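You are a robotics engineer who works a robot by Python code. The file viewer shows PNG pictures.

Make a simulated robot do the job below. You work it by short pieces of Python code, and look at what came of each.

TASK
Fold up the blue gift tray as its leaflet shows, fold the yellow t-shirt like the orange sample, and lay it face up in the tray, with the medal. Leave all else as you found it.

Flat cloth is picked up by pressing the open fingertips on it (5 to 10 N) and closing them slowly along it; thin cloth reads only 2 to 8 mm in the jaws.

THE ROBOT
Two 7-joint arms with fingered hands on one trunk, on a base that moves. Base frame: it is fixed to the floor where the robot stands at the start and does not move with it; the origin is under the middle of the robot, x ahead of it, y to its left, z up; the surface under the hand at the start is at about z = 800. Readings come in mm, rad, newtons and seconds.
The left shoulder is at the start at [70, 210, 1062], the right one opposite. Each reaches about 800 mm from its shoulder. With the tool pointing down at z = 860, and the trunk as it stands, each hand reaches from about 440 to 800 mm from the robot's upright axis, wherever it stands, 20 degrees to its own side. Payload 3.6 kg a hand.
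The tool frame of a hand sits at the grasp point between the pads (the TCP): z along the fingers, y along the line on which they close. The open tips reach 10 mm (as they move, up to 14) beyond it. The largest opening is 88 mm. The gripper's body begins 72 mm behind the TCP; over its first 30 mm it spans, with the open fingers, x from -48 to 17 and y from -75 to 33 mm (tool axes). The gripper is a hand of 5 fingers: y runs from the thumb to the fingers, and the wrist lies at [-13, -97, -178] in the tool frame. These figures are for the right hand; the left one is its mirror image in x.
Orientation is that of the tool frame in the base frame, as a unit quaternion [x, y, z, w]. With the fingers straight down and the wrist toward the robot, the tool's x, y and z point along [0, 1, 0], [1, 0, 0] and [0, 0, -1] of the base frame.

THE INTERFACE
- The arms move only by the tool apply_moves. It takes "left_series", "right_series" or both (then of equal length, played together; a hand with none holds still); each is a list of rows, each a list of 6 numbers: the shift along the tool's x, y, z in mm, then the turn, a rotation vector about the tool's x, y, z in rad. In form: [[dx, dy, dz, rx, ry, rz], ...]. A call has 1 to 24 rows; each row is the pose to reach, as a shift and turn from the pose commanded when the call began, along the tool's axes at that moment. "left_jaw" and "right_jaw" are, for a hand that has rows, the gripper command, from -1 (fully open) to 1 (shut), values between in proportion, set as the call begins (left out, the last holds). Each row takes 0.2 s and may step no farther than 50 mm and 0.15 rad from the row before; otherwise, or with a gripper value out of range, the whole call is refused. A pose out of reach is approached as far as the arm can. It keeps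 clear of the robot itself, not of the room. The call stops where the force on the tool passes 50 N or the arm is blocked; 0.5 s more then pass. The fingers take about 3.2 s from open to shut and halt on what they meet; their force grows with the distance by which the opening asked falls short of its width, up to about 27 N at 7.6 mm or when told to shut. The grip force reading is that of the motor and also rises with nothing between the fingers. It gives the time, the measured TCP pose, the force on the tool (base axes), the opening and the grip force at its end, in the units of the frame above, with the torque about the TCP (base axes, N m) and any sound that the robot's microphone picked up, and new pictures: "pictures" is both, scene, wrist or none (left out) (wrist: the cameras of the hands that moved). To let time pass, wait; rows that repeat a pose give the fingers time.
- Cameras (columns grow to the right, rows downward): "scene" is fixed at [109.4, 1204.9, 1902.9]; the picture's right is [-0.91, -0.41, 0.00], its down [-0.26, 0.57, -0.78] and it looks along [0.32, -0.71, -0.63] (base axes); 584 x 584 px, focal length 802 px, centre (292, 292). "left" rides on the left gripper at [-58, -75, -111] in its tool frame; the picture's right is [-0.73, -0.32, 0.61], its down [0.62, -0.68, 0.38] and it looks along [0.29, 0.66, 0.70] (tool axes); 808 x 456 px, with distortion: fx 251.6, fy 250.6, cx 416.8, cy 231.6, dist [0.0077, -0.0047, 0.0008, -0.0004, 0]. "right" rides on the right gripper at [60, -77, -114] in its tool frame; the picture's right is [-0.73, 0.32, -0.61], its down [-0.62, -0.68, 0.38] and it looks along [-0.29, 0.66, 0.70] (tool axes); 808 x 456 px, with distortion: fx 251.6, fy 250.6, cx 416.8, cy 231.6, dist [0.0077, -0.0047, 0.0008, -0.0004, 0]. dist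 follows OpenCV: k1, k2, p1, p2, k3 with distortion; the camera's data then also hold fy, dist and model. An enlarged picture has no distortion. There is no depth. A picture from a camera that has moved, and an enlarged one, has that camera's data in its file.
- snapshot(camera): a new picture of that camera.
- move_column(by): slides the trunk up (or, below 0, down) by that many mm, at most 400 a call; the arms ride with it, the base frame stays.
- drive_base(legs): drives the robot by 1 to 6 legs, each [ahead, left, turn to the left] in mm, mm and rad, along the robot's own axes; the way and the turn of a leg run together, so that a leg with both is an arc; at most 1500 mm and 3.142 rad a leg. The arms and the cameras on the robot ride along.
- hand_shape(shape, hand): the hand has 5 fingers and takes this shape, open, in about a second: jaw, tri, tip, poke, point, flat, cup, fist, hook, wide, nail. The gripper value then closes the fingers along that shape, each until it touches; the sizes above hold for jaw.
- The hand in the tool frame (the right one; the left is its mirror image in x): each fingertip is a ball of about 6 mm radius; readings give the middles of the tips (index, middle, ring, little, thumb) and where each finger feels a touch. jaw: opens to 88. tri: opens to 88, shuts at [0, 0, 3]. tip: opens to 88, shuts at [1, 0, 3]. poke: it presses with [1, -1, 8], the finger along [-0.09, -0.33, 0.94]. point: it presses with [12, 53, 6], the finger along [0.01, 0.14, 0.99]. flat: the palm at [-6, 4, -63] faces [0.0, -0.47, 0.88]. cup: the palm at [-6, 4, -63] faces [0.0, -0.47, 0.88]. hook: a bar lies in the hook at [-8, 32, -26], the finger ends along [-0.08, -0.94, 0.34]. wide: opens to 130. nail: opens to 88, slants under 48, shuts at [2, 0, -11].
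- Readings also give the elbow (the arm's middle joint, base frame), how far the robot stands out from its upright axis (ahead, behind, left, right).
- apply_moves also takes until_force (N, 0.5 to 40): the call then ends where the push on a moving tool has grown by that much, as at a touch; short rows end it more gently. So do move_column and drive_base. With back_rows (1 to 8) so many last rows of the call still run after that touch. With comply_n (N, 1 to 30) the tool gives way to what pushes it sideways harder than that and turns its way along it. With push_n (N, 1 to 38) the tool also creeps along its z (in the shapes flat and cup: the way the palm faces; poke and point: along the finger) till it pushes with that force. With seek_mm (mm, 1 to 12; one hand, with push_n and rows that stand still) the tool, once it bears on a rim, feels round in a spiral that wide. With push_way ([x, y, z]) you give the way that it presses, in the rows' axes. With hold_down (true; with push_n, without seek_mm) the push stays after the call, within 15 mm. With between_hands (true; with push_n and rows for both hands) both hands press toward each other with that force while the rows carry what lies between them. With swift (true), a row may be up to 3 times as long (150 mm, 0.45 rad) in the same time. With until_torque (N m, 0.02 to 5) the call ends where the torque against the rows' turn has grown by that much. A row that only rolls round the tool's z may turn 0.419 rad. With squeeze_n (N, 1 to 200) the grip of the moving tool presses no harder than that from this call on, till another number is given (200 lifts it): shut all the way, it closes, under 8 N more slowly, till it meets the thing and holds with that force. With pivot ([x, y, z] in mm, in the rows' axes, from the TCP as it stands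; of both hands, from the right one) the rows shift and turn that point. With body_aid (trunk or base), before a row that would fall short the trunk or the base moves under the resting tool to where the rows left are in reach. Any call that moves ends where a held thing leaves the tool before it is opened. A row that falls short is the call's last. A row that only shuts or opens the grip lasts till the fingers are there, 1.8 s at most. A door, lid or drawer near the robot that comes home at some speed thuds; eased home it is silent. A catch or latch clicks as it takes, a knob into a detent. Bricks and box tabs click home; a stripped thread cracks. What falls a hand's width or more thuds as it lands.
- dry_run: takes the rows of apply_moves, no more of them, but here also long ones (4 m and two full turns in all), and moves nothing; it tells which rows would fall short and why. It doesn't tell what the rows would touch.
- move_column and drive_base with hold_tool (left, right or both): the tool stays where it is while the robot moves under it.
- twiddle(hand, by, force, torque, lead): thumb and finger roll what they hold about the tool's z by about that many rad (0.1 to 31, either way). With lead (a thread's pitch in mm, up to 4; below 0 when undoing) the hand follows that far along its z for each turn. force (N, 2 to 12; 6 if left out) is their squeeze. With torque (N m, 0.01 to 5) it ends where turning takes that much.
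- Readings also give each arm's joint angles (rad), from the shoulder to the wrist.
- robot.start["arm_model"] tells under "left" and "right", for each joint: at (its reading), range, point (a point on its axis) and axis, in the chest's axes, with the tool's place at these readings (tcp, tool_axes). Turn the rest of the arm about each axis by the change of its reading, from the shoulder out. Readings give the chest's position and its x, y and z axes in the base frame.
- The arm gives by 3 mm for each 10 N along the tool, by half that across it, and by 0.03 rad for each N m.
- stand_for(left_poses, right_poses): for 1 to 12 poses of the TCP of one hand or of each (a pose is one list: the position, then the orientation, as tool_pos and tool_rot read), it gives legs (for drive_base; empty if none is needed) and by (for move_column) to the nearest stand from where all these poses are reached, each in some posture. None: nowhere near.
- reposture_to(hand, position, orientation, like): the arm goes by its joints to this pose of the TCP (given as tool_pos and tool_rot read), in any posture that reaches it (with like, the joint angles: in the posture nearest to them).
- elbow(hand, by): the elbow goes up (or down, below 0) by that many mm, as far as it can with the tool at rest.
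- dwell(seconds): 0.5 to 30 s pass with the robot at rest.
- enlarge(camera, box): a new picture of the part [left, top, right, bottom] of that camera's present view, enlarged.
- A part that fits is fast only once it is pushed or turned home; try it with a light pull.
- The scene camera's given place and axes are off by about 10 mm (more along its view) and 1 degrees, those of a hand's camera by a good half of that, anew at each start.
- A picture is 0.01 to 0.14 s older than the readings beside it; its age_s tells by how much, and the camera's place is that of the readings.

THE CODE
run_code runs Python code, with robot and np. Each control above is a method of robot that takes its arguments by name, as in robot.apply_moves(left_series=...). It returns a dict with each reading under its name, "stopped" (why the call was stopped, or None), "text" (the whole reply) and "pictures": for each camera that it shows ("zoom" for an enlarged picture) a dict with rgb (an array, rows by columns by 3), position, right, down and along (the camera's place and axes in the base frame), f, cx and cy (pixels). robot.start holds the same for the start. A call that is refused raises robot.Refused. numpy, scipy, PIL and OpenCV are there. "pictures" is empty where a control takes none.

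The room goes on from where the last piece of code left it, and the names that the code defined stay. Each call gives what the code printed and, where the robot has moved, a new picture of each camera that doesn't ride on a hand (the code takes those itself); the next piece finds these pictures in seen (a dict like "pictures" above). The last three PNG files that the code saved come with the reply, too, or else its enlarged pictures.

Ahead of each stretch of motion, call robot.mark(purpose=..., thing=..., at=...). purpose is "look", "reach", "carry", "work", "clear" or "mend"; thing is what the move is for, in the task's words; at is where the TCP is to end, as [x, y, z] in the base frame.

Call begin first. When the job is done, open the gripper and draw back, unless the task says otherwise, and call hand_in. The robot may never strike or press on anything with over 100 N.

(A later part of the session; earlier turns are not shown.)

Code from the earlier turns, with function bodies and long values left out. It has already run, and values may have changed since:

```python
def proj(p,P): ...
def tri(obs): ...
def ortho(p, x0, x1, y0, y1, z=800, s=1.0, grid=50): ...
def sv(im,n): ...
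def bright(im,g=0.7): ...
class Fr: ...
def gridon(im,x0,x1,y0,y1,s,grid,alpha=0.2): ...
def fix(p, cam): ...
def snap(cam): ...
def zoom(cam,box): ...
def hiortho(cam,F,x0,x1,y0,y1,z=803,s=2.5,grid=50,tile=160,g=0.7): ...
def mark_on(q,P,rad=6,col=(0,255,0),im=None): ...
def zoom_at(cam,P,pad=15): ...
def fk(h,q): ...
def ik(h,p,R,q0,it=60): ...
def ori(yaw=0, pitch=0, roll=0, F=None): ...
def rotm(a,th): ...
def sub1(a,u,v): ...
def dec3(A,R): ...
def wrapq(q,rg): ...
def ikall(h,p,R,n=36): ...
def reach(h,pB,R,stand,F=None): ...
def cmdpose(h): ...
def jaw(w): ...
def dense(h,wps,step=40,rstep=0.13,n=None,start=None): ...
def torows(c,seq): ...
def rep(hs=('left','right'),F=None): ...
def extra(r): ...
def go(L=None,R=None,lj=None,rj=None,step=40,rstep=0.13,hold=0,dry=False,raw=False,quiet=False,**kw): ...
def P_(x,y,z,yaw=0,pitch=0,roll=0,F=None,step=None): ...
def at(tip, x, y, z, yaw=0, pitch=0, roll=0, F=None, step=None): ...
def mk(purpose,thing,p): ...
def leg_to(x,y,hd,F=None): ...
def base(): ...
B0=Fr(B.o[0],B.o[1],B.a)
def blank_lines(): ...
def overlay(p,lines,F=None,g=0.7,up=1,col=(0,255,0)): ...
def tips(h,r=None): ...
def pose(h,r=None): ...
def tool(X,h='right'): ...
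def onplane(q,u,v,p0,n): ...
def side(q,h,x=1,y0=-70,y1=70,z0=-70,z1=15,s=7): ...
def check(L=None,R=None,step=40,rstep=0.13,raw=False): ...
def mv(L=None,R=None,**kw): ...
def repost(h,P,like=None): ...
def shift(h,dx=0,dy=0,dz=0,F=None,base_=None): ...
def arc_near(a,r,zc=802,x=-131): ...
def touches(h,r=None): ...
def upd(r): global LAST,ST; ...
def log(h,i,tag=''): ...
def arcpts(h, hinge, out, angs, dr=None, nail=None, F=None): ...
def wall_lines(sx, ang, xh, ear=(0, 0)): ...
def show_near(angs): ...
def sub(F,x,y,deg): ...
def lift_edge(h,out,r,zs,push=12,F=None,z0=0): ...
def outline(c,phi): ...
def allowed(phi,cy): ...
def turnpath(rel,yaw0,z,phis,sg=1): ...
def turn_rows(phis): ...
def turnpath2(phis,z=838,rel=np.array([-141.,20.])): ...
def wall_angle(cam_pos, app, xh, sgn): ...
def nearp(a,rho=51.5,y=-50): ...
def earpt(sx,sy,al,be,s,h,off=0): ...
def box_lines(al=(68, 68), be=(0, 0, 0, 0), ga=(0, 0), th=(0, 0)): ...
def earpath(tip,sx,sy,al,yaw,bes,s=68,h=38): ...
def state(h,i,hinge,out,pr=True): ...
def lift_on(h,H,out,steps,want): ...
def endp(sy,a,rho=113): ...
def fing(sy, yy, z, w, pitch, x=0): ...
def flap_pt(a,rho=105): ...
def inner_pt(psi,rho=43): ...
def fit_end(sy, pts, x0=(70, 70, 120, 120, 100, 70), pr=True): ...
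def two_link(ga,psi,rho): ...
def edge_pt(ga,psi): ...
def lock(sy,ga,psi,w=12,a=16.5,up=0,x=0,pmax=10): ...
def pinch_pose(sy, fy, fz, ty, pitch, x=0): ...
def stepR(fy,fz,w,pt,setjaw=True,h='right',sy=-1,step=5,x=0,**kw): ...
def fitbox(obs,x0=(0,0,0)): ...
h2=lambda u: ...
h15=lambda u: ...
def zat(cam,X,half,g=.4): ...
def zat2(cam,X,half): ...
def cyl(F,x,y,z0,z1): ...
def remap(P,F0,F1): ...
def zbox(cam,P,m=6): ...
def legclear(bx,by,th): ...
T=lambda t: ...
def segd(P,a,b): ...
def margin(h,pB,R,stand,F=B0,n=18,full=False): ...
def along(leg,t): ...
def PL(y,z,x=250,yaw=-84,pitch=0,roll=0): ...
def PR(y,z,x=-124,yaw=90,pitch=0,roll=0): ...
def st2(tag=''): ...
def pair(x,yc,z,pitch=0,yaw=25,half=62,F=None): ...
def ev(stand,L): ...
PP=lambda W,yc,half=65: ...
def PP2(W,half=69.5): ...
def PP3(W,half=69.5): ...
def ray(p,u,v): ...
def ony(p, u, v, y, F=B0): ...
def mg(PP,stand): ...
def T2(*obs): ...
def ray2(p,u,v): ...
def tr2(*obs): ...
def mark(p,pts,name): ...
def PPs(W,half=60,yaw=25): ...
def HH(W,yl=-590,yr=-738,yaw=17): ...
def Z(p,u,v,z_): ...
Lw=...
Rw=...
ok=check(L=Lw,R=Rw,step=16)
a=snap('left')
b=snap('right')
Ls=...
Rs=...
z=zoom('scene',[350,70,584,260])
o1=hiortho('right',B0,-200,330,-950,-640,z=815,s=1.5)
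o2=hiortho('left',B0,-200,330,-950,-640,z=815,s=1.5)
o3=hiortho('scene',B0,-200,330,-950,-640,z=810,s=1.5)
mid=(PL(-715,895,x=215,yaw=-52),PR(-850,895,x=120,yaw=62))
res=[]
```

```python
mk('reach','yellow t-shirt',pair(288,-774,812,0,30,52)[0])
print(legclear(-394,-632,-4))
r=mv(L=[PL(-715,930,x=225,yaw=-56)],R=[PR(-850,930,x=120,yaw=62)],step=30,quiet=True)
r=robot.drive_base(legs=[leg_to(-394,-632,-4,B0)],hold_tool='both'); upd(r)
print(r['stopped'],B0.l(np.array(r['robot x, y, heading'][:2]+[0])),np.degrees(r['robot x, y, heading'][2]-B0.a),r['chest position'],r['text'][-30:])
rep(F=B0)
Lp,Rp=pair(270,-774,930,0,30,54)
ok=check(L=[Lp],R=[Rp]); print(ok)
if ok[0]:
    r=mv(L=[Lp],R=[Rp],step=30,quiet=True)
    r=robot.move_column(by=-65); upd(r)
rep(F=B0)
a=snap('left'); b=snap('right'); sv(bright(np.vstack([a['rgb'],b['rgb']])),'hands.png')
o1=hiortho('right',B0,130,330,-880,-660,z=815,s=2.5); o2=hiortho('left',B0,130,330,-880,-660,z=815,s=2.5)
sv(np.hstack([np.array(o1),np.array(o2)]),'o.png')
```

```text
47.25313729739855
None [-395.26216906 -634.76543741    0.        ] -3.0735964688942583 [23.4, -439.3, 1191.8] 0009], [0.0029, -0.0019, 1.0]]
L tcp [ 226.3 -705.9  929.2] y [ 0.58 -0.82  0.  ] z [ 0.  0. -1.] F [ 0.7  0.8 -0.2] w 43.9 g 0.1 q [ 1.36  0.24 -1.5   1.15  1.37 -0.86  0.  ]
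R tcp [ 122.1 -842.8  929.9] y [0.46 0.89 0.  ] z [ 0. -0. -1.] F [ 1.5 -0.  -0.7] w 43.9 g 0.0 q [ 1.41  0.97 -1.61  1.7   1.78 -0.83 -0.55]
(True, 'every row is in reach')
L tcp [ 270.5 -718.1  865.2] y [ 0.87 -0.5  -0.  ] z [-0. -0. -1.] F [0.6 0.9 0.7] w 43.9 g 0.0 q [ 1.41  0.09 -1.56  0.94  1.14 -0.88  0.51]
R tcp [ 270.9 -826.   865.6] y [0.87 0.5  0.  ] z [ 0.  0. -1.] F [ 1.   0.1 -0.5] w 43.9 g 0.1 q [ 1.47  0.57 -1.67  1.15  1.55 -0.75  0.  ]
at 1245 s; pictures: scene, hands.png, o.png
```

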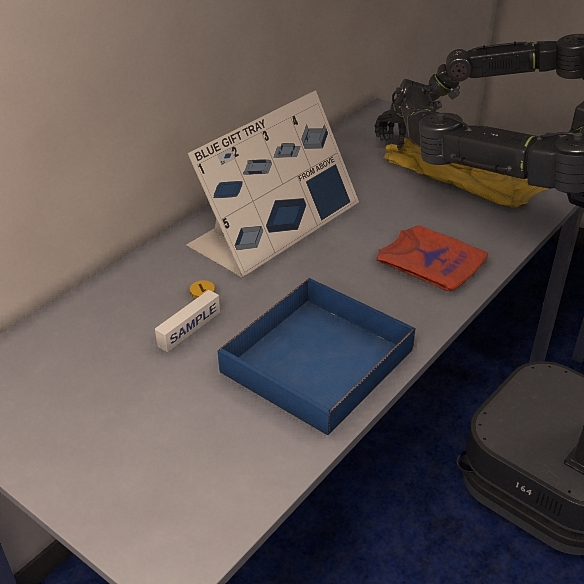

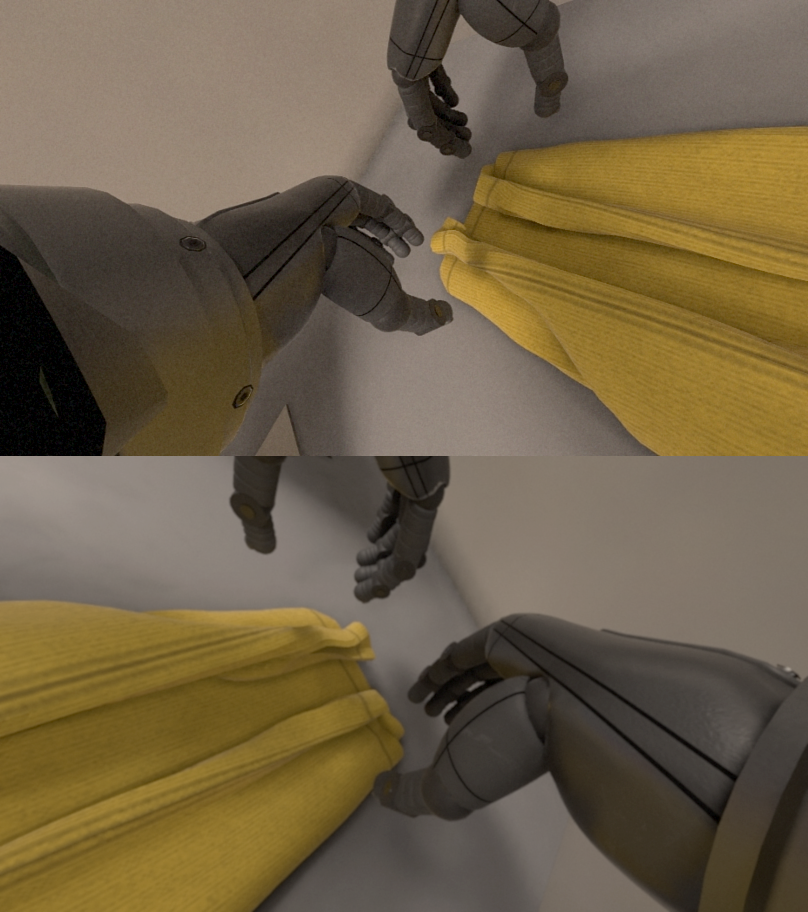

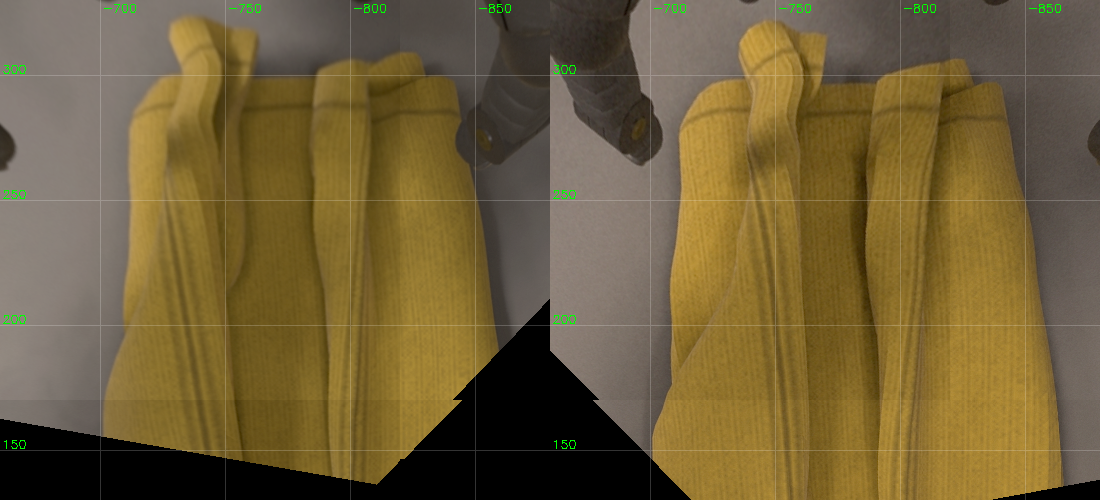

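```python
for hf,yw in ((48,32),(50,32),(52,30)):
    Lp,Rp=pair(289,-778,817,0,yw,hf); ok=check(L=[Lp],R=[Rp],step=15); print(hf,yw,ok)
    if ok[0]: break
HF,YW=hf,yw
if ok[0]:
    r=mv(L=[pair(288,-778,850,0,yw,hf)[0],Lp],R=[pair(288,-778,850,0,yw,hf)[1],Rp],step=14,lj=jaw(37),rj=jaw(37),quiet=True)
    go(L=[pose('left')]*5,R=[pose('right')]*5,raw=True,push_n=7,quiet=True)
    rep(F=B0)
    a=snap('left'); b=snap('right'); sv(bright(np.vstack([a['rgb'],b['rgb']])),'h0.png')
    go(L=[pose('left')]*9,R=[pose('right')]*9,raw=True,push_n=7,lj=1,rj=1,quiet=True)
    rep(F=B0)
    a=snap('left'); b=snap('right'); sv(bright(np.vstack([a['rgb'],b['rgb']])),'hands.png')
```

```text
48 32 (True, 'every row is in reach')
L tcp [ 288.6 -730.   812.5] y [ 0.85 -0.53 -0.  ] z [ 0.  0. -1.] F [1.3 0.8 6.7] w 34.7 g 0.1 q [ 1.3  -0.12 -1.5   0.5   1.23 -0.75  0.18]
R tcp [ 288.8 -826.3  810.3] y [ 0.85  0.53 -0.  ] z [ 0. -0. -1.] F [ 0.4 -0.3  8.7] w 37.7 g 0.0 q [ 1.33  0.44 -1.59  0.87  1.64 -0.7  -0.26]
L tcp [ 288.8 -730.5  813.3] y [ 0.85 -0.53 -0.  ] z [ 0.  0. -1.] F [-0.  -0.3  5.6] w 0.0 g 26.4 q [ 1.3  -0.12 -1.5   0.5   1.23 -0.75  0.19]
R tcp [ 288.6 -825.5  811.3] y [0.85 0.53 0.  ] z [ 0. -0. -1.] F [0.1 1.4 6.7] w 0.0 g 27.3 q [ 1.33  0.44 -1.59  0.88  1.63 -0.7  -0.26]
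at 1251 s; pictures: scene, h0.png, hands.png
```

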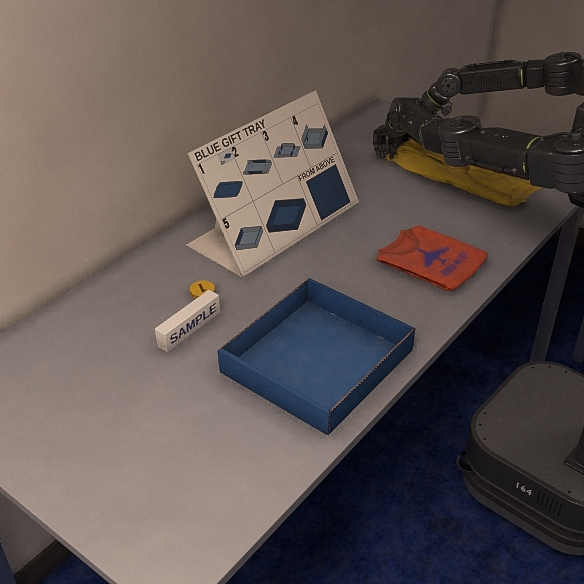

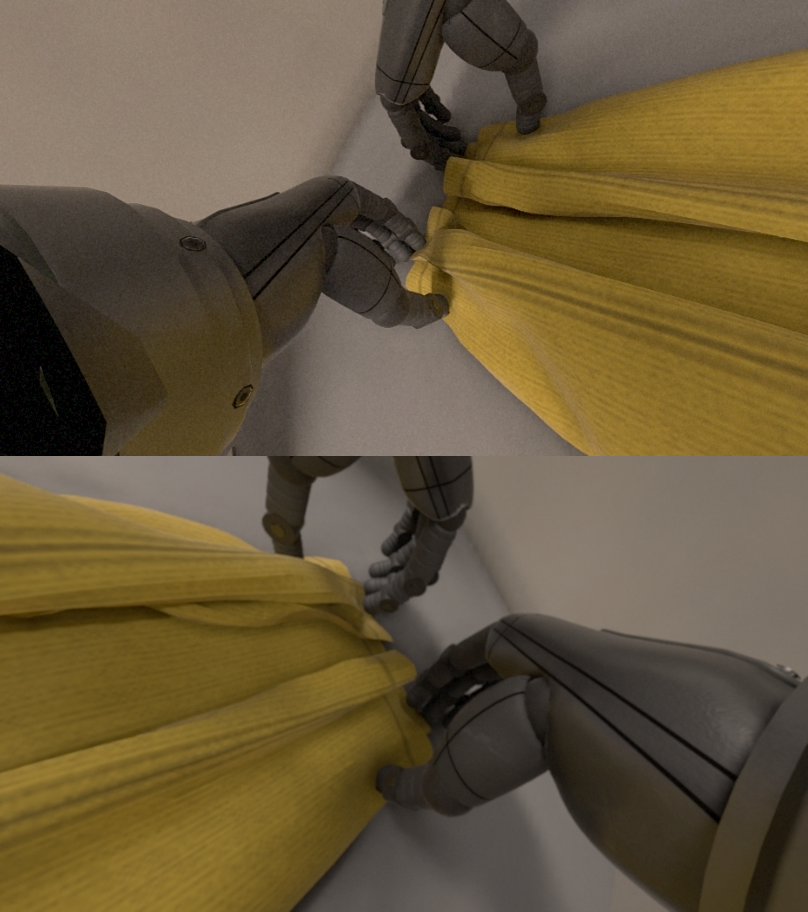

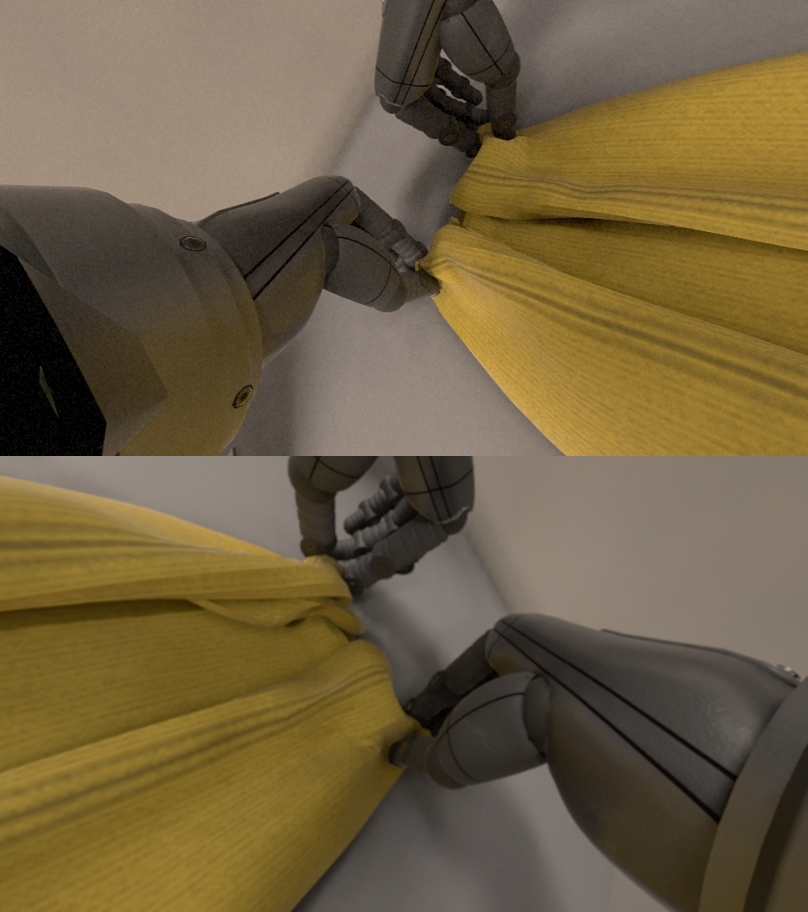

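```python
for st in ([-510,-630,-3,1200],[-540,-630,-3,1200],[-540,-630,-3,1230]):
    print(st,[[float(v) for v in mg(pair(x,-783,z_,pt,27,58),st)] for x,z_,pt in ((60,955,0),(-73,848,0),(-88,815,0),(40,1030,0))])
mk('work','yellow t-shirt',pair(-73,-783,848,0,27,58)[0])
r=mv(L=[pair(272,-778,845,0,31,50)[0],pair(200,-779,880,0,28,56)[0]],R=[pair(272,-778,845,0,31,50)[1],pair(200,-779,880,0,28,56)[1]],step=16,quiet=True)
r=robot.move_column(by=75); upd(r)
rep(F=B0)
a=snap('left'); b=snap('right'); sv(bright(np.vstack([a['rgb'],b['rgb']])),'hands.png')
z=zoom('scene',[350,70,584,260]); sv(bright(z['rgb']),'z0.png')
```

```text
[-510, -630, -3, 1200] [[0.53, 0.65], [0.33, 0.43], [0.31, 0.45], [0.46, 0.61]]
[-540, -630, -3, 1200] [[0.55, 0.69], [0.38, 0.53], [0.37, 0.55], [0.5, 0.62]]
[-540, -630, -3, 1230] [[0.54, 0.7], [0.41, 0.6], [0.41, 0.63], [0.52, 0.66]]
L tcp [ 199.7 -722.8  953.1] y [ 0.88 -0.47  0.  ] z [-0. -0. -1.] F [-0.  -3.4 -0.2] w 0.0 g 27.1 q [ 1.42  0.23 -1.58  1.39  0.95 -1.04  0.88]
R tcp [ 200.2 -834.5  953.5] y [ 0.88  0.47 -0.  ] z [-0. -0. -1.] F [ 0.9  4.  -0.7] w 0.0 g 27.2 q [ 1.51  0.8  -1.7   1.59  1.31 -0.78  0.35]
at 1255 s; pictures: scene, hands.png, z0.png
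```

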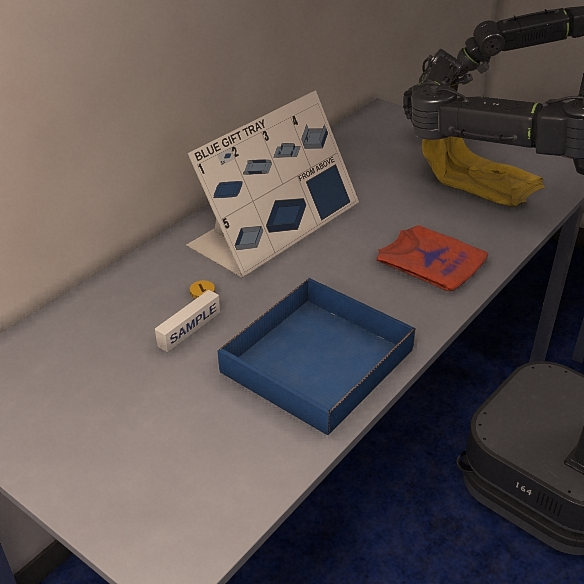

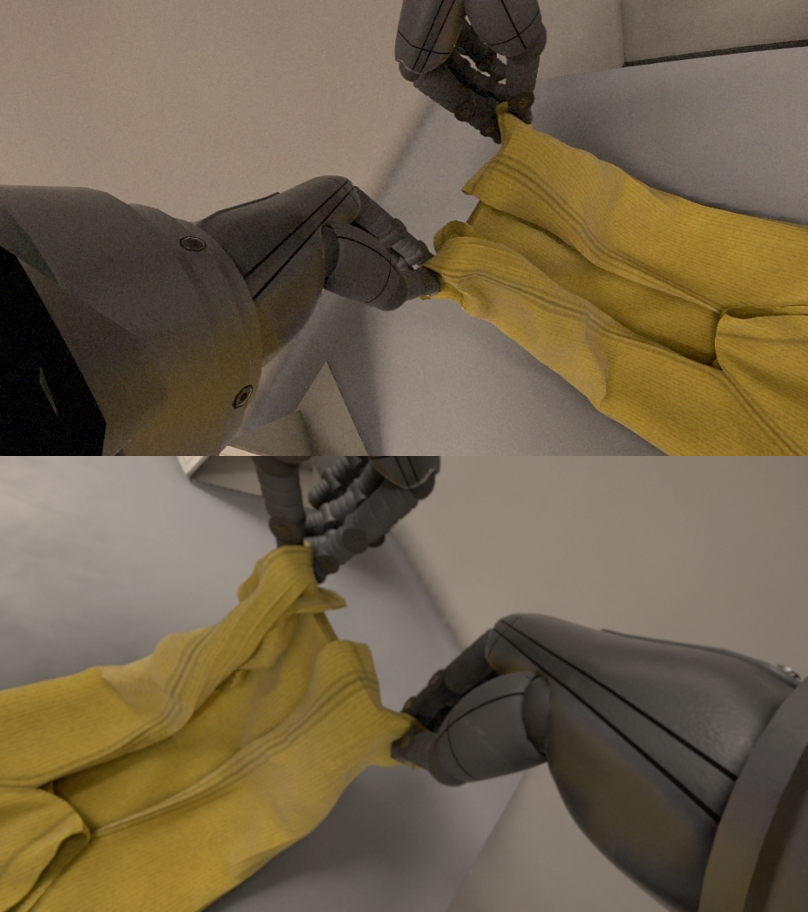

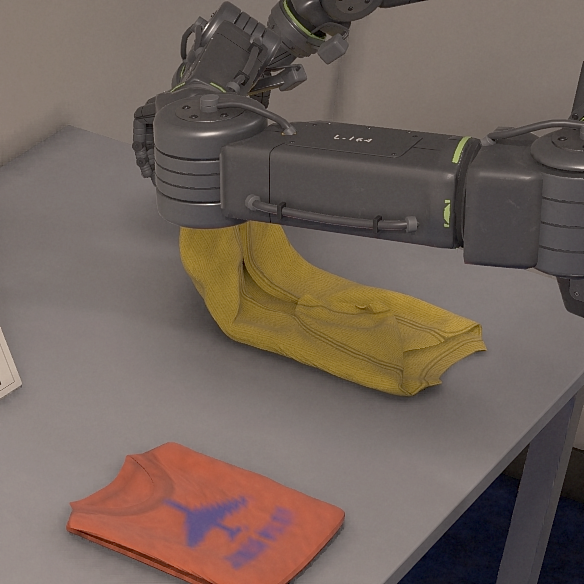

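```python
r=mv(L=[pair(180,-782,958,0,29,53)[0]],R=[pair(180,-782,958,0,29,53)[1]],step=16,quiet=True)
r=robot.drive_base(legs=[[-130,0,0]]); upd(r)
print(r['stopped'],B0.l(np.array(r['robot x, y, heading'][:2]+[0])),np.degrees(r['robot x, y, heading'][2]-B0.a),r['chest position'])
rep(F=B0)
a=snap('left'); b=snap('right'); sv(bright(np.vstack([a['rgb'],b['rgb']])),'hands.png')
z=zoom('scene',[400,100,570,240]); sv(bright(z['rgb']),'z0.png')
o1=hiortho('right',B0,-160,140,-900,-660,z=808,s=2); o2=hiortho('left',B0,-160,140,-900,-660,z=808,s=2); o3=hiortho('scene',B0,-160,140,-900,-660,z=806,s=2)
sv(np.hstack([np.array(o1),np.array(o2),np.array(o3)]),'o.png')
```

```text
None [-521.85135415 -625.81065007    0.        ] -3.1308922484073403 [-96.1, -401.0, 1202.4]
L tcp [  55.1 -721.1  957.1] y [ 0.88 -0.48  0.  ] z [ 0.  0. -1.] F [ 0.1 -1.5  0.7] w 0.0 g 26.7 q [ 1.42  0.24 -1.58  1.47  0.92 -1.08  0.93]
R tcp [  55.3 -827.   957.2] y [ 0.87  0.49 -0.  ] z [-0.  0. -1.] F [ 0.8  2.2 -0.8] w 0.0 g 27.1 q [ 1.51  0.86 -1.7   1.68  1.3  -0.79  0.37]
at 1258 s; pictures: scene, hands.png, z0.png, o.png
```

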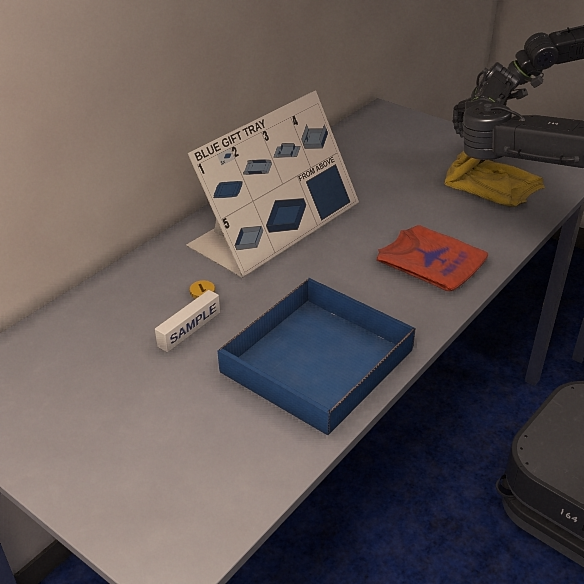

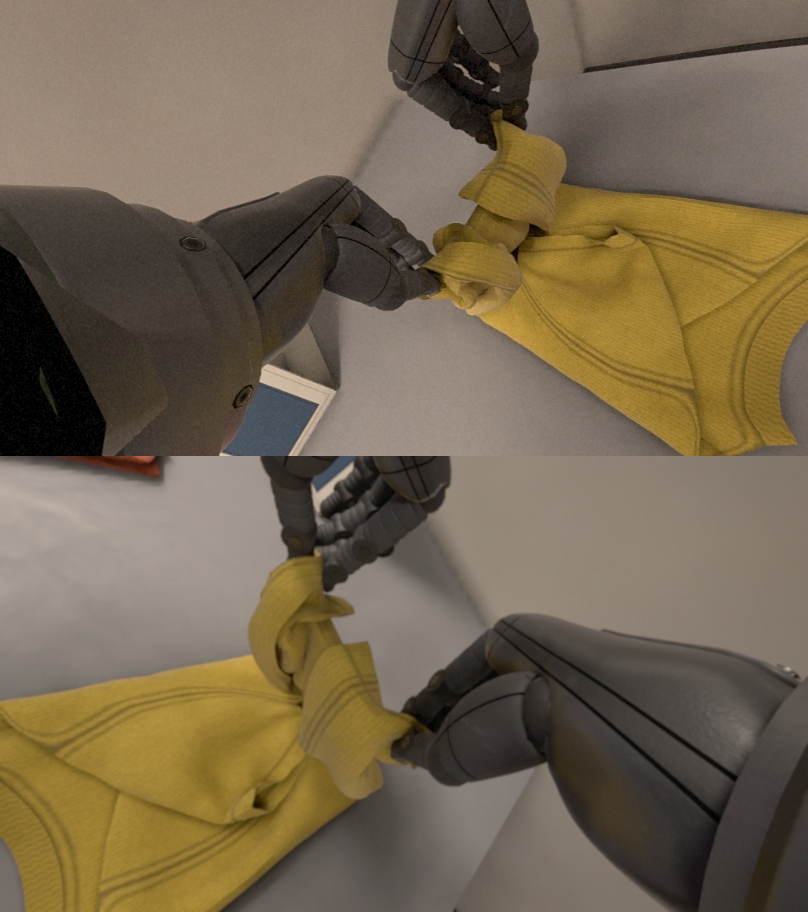

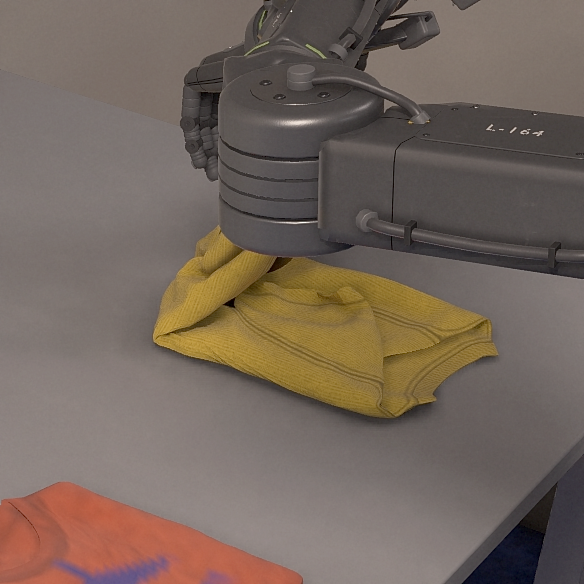

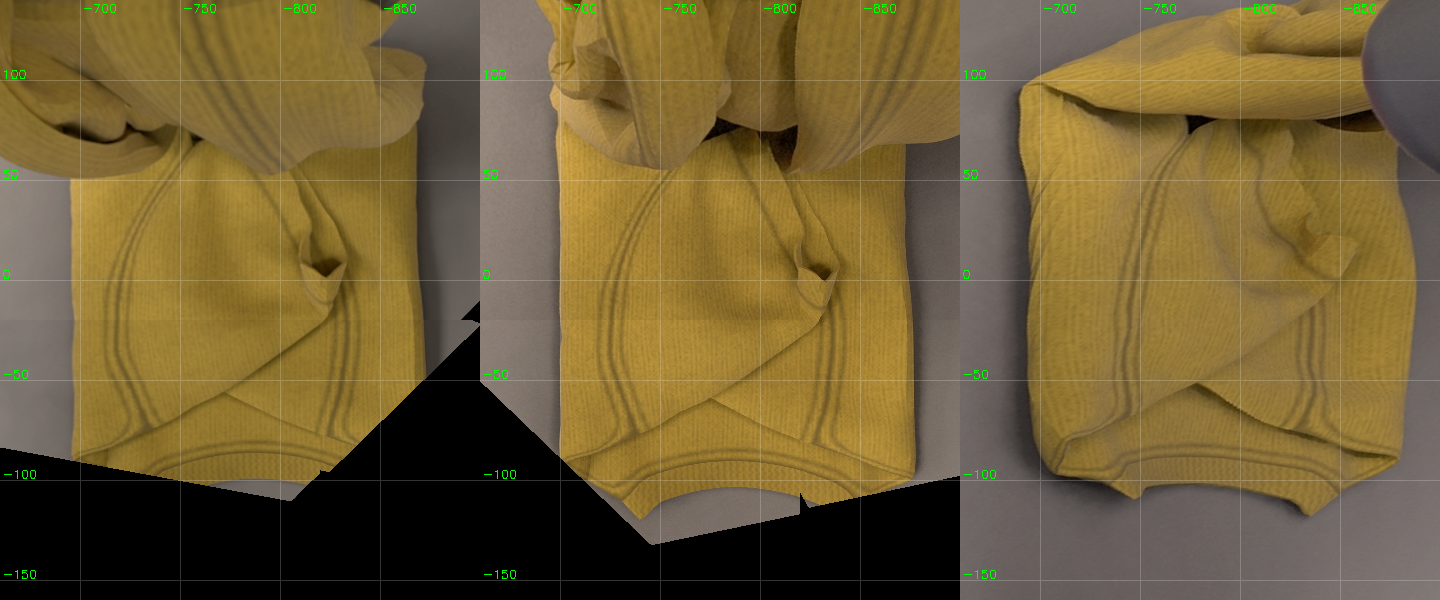

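```python
W=[(0,-780,935,-6),(-42,-785,893,-12),(-64,-786,843,-16)]
kw=PPs(W,half=52,yaw=29); ok=check(**kw,step=16); print(ok)
if ok[0]: r=mv(**kw,step=16,quiet=True)
rep(F=B0)
a=snap('left'); b=snap('right'); sv(bright(np.vstack([a['rgb'],b['rgb']])),'hands.png')
z=zoom('scene',[400,100,570,240]); sv(bright(z['rgb']),'z0.png')
o1=hiortho('right',B0,-160,140,-900,-660,z=825,s=2); o2=hiortho('left',B0,-160,140,-900,-660,z=825,s=2); o3=hiortho('scene',B0,-160,140,-900,-660,z=815,s=2)
sv(np.hstack([np.array(o1),np.array(o2),np.array(o3)]),'o.png')
```

```text
(True, 'every row is in reach')
L tcp [ -65.6 -733.9  843.9] y [ 0.84 -0.47  0.27] z [ 0.24 -0.14 -0.96] F [ 0.9 -0.4  0.5] w 0.0 g 26.8 q [ 1.09  0.31 -1.77  1.85  0.08 -1.16  1.49]
R tcp [ -64.8 -838.   843.3] y [0.84 0.47 0.28] z [ 0.24  0.13 -0.96] F [1.5 1.1 0.3] w 0.0 g 26.9 q [ 0.9   1.16 -1.54  2.06  0.16 -0.47  1.09]
at 1261 s; pictures: scene, hands.png, z0.png, o.png
```

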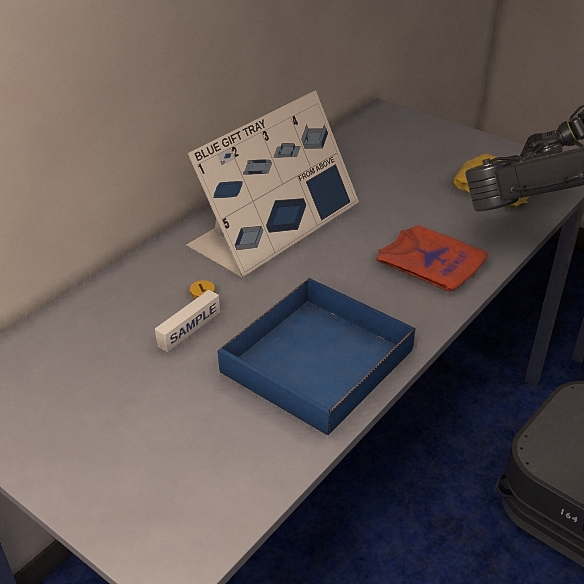

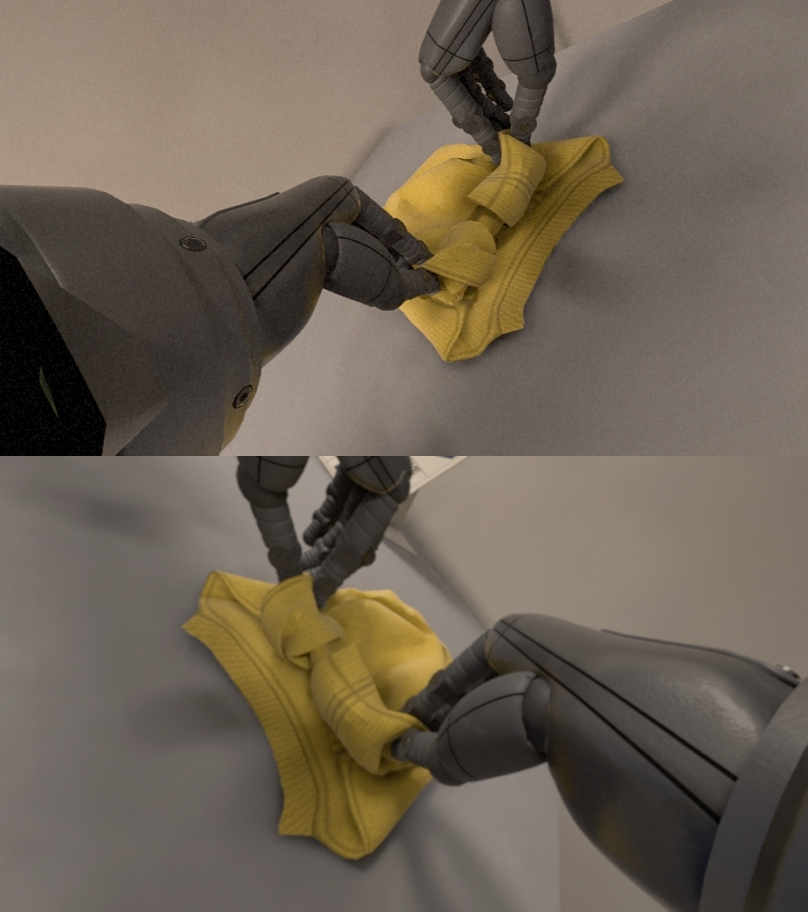

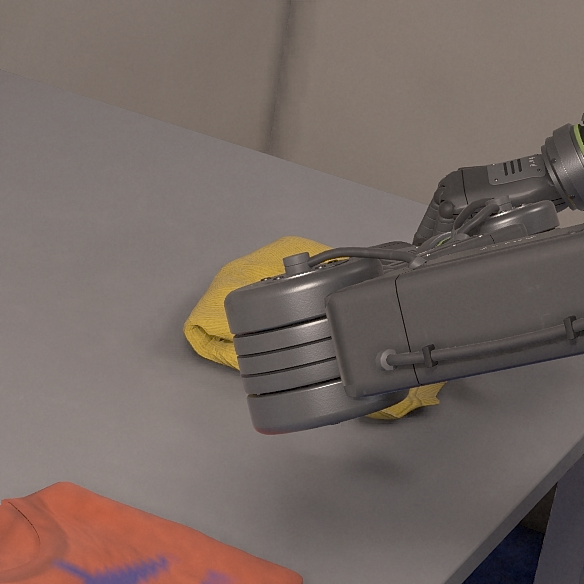

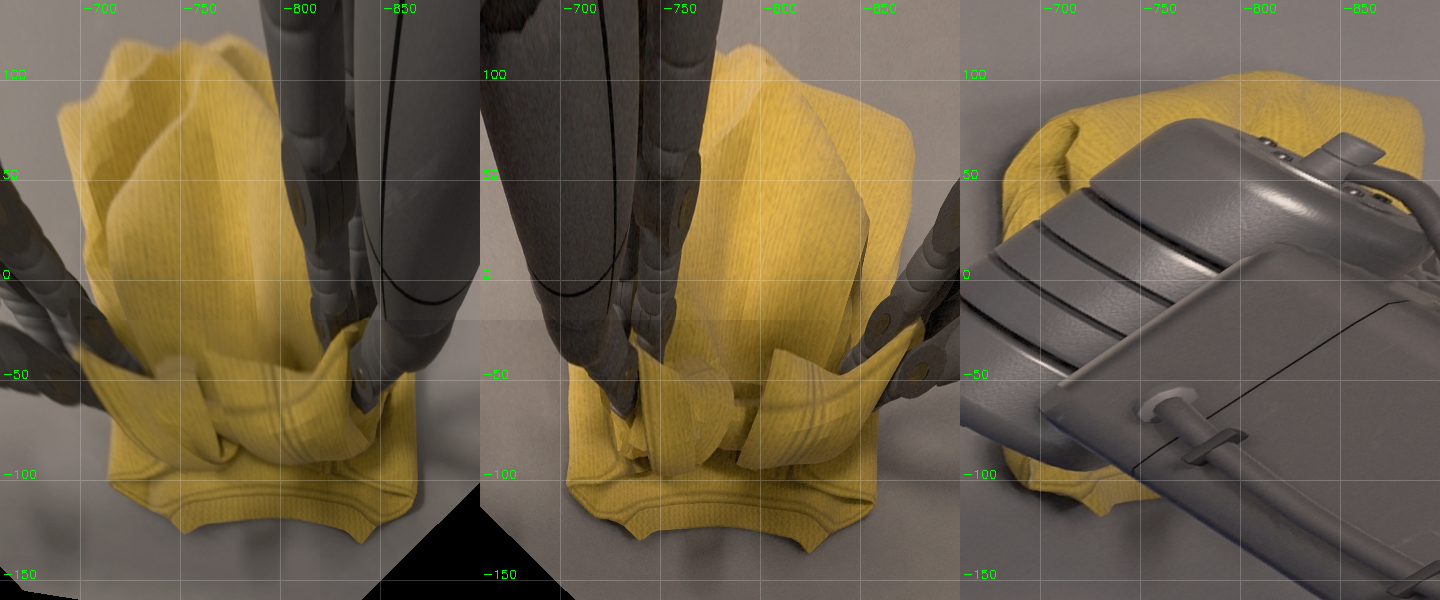

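```python
W=[(-46,-786,838,-30)]
kw=PPs(W,half=52,yaw=29); ok=check(**kw,step=10); print(ok)
if ok[0]:
    r=mv(**kw,step=8,quiet=True)
    W=[(-46-3*i,-786,838+0.6*i,-30+1.2*i) for i in range(1,8)]
    go(**PPs(W,half=52,yaw=29),raw=True,lj=jaw(44),rj=jaw(44),quiet=True)
    r=mv(**PPs([(-92,-786,846,-12),(-98,-786,868,0)],half=53,yaw=29),step=10,quiet=True)
rep(F=B0)
a=snap('left'); b=snap('right'); sv(bright(np.vstack([a['rgb'],b['rgb']])),'hands.png')
z=zoom('scene',[400,100,570,240]); sv(bright(z['rgb']),'z0.png')
o1=hiortho('right',B0,-160,140,-900,-660,z=820,s=2); o2=hiortho('left',B0,-160,140,-900,-660,z=820,s=2); o3=hiortho('scene',B0,-160,140,-900,-660,z=815,s=2)
sv(np.hstack([np.array(o1),np.array(o2),np.array(o3)]),'o.png')
```

```text
(True, 'every row is in reach')
L tcp [ -98.2 -733.3  868. ] y [ 0.88 -0.48 -0.  ] z [-0. -0. -1.] F [0.6 0.6 0.2] w 44.2 g 0.0 q [ 1.2   0.26 -1.72  1.9   0.52 -1.29  1.37]
R tcp [ -98.4 -839.4  867.6] y [ 0.87  0.49 -0.  ] z [-0.01  0.   -1.  ] F [ 0.7  0.1 -0.9] w 44.2 g 0.1 q [ 1.18  1.17 -1.69  2.18  0.71 -0.74  0.76]
at 1266 s; pictures: scene, hands.png, z0.png, o.png
```

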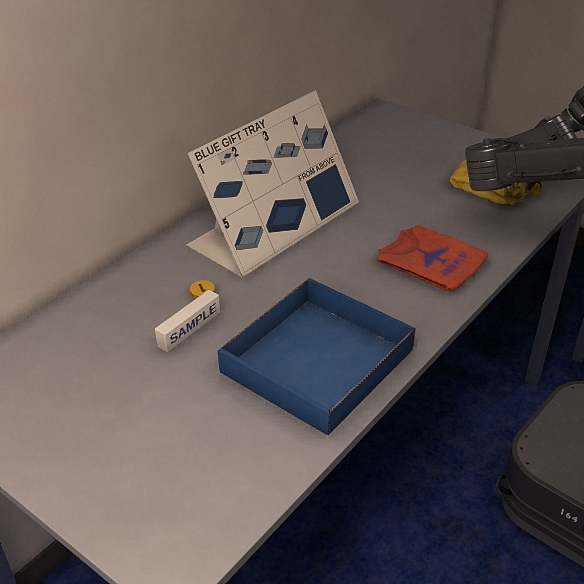

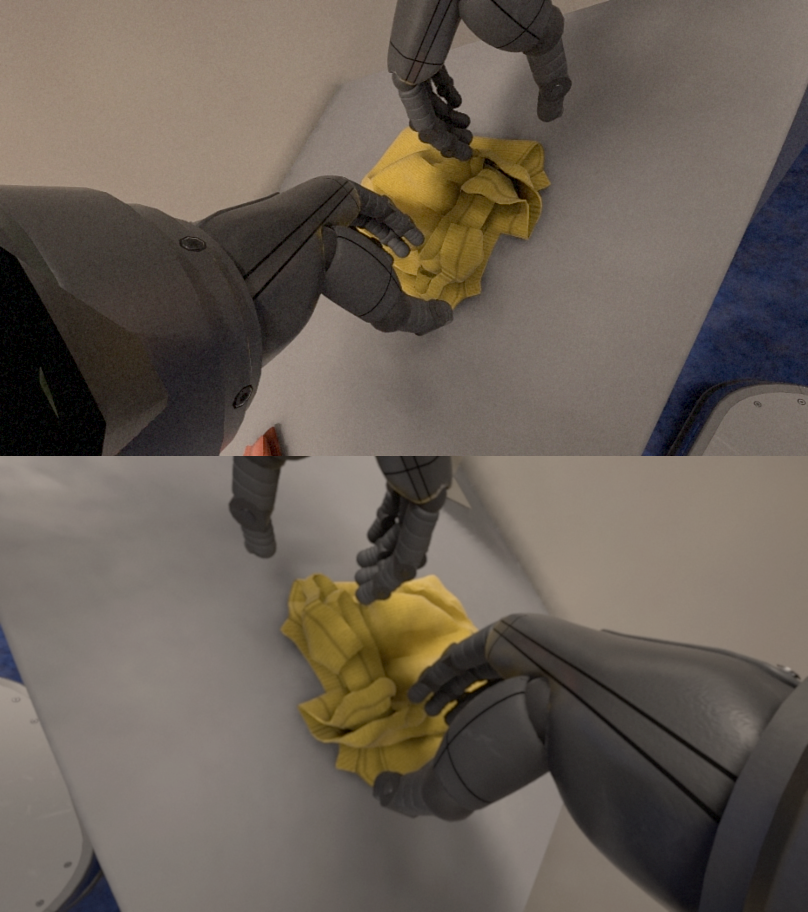

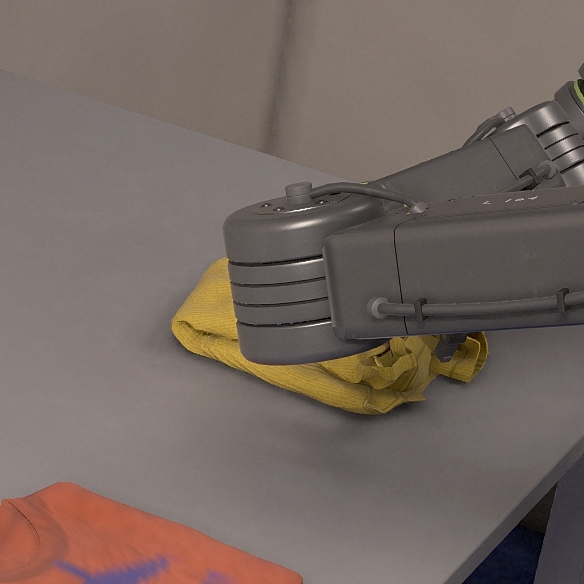

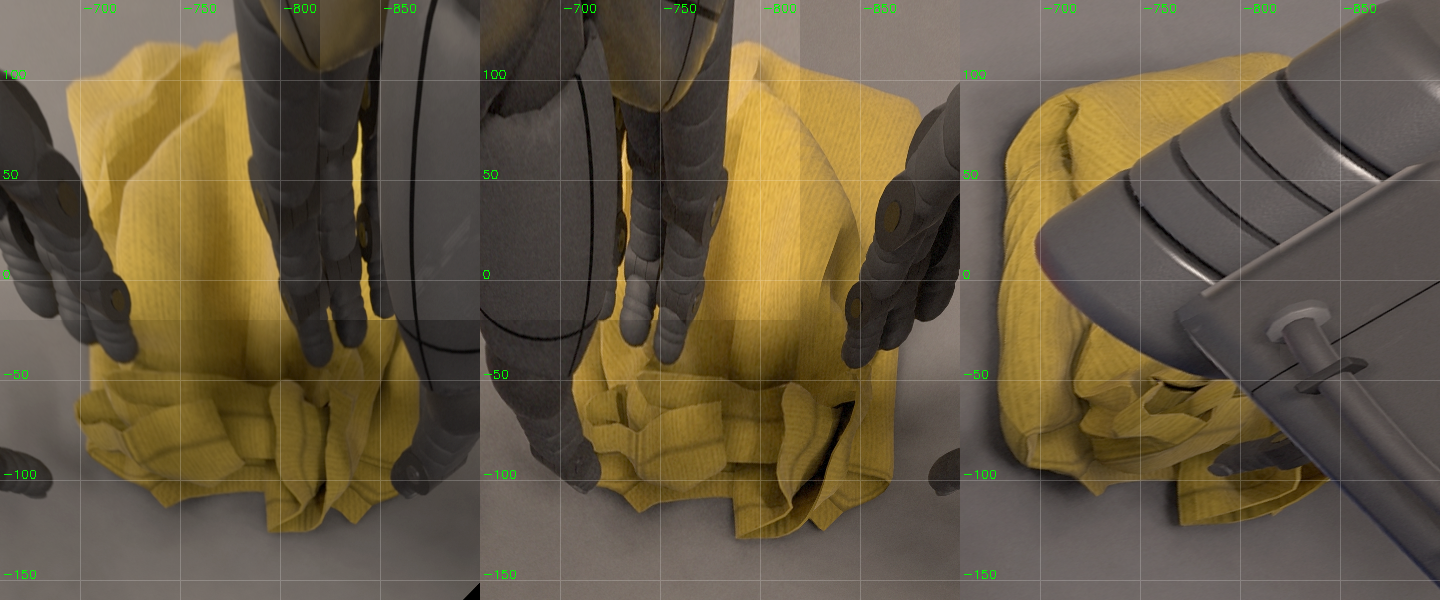

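```python
mk('reach','yellow t-shirt',pair(-90,-784,813,0,27,56)[0])
kw=PPs([(-90,-784,845),(-90,-784,818)],half=56,yaw=27); ok=check(**kw,step=14); print(ok)
r=mv(**kw,step=14,quiet=True)
go(L=[pose('left')]*6,R=[pose('right')]*6,raw=True,push_n=8,quiet=True)
rep(F=B0)
a=snap('left'); b=snap('right'); sv(bright(np.vstack([a['rgb'],b['rgb']])),'h0.png')
```

```text
(True, 'every row is in reach')
L tcp [ -89.7 -728.6  818.7] y [ 0.89 -0.46  0.01] z [ 0.01 -0.   -1.  ] F [1.2 0.9 7.9] w 43.9 g 0.0 q [ 1.11  0.25 -1.76  1.78  0.41 -1.21  1.38]
R tcp [ -89.2 -840.1  816.7] y [0.89 0.45 0.01] z [ 0.01 -0.   -1.  ] F [ 1.4 -0.3  7. ] w 43.9 g 0.2 q [ 1.08  1.09 -1.72  2.05  0.52 -0.68  0.9 ]
at 1269 s; pictures: scene, h0.png
```

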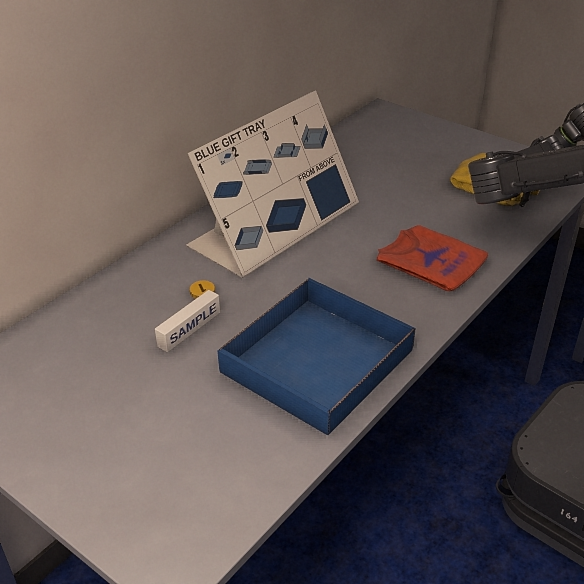

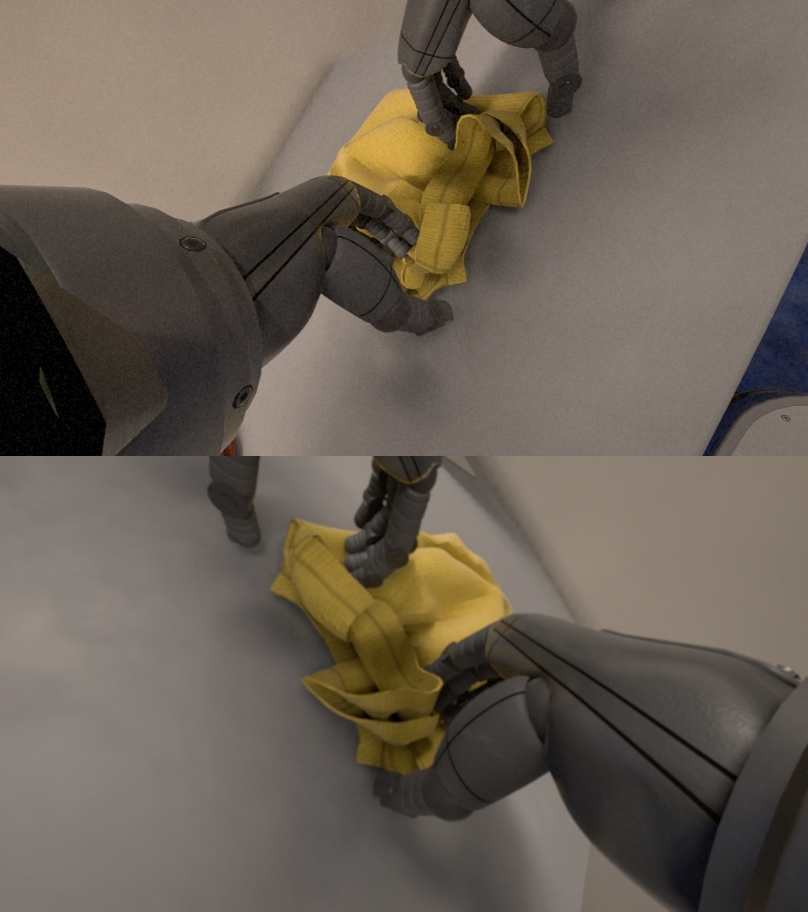

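```python
Lg=P_(-90,-728,815.5,-27,-13,F=B0); Rg=P_(-90,-840,814,27,-10,F=B0)
r=mv(L=[Lg],R=[Rg],step=5,rstep=0.06,quiet=True)
go(L=[pose('left')]*4,R=[pose('right')]*4,raw=True,push_n=10,quiet=True)
rep(F=B0)
for h in ('left','right'): print(np.round([B0.l(t) for t in tips(h)],1).tolist(), touches(h))
a=snap('left'); b=snap('right'); sv(bright(np.vstack([a['rgb'],b['rgb']])),'h0.png')
```

```text
L tcp [ -89.7 -727.6  816.4] y [ 0.87 -0.44  0.21] z [ 0.19 -0.1  -0.98] F [-0.   0.8  9.2] w 44.2 g 0.0 q [ 1.03  0.29 -1.8   1.84  0.08 -1.21  1.51]
R tcp [ -90.3 -839.3  814.2] y [0.88 0.45 0.16] z [ 0.14  0.08 -0.99] F [-0.4 -1.1 11.8] w 44.5 g 0.0 q [ 0.91  1.14 -1.62  2.06  0.21 -0.56  1.08]
[[-66.6, -745.7, 818.8], [-60.8, -731.8, 819.6], [-54.6, -719.8, 821.2], [-48.8, -708.0, 831.9], [-114.8, -715.1, 807.6]] ['left_touch: [-, -, -, -, [-2.8, -32.1, 9.8]]']
[[-67.6, -822.8, 815.6], [-60.8, -834.5, 815.9], [-54.5, -846.9, 818.7], [-48.5, -858.6, 829.2], [-115.8, -852.6, 807.1]] ['right_touch: [-, -, -, -, [2.2, -31.7, 10.7]]']
at 1272 s; pictures: scene, h0.png
```

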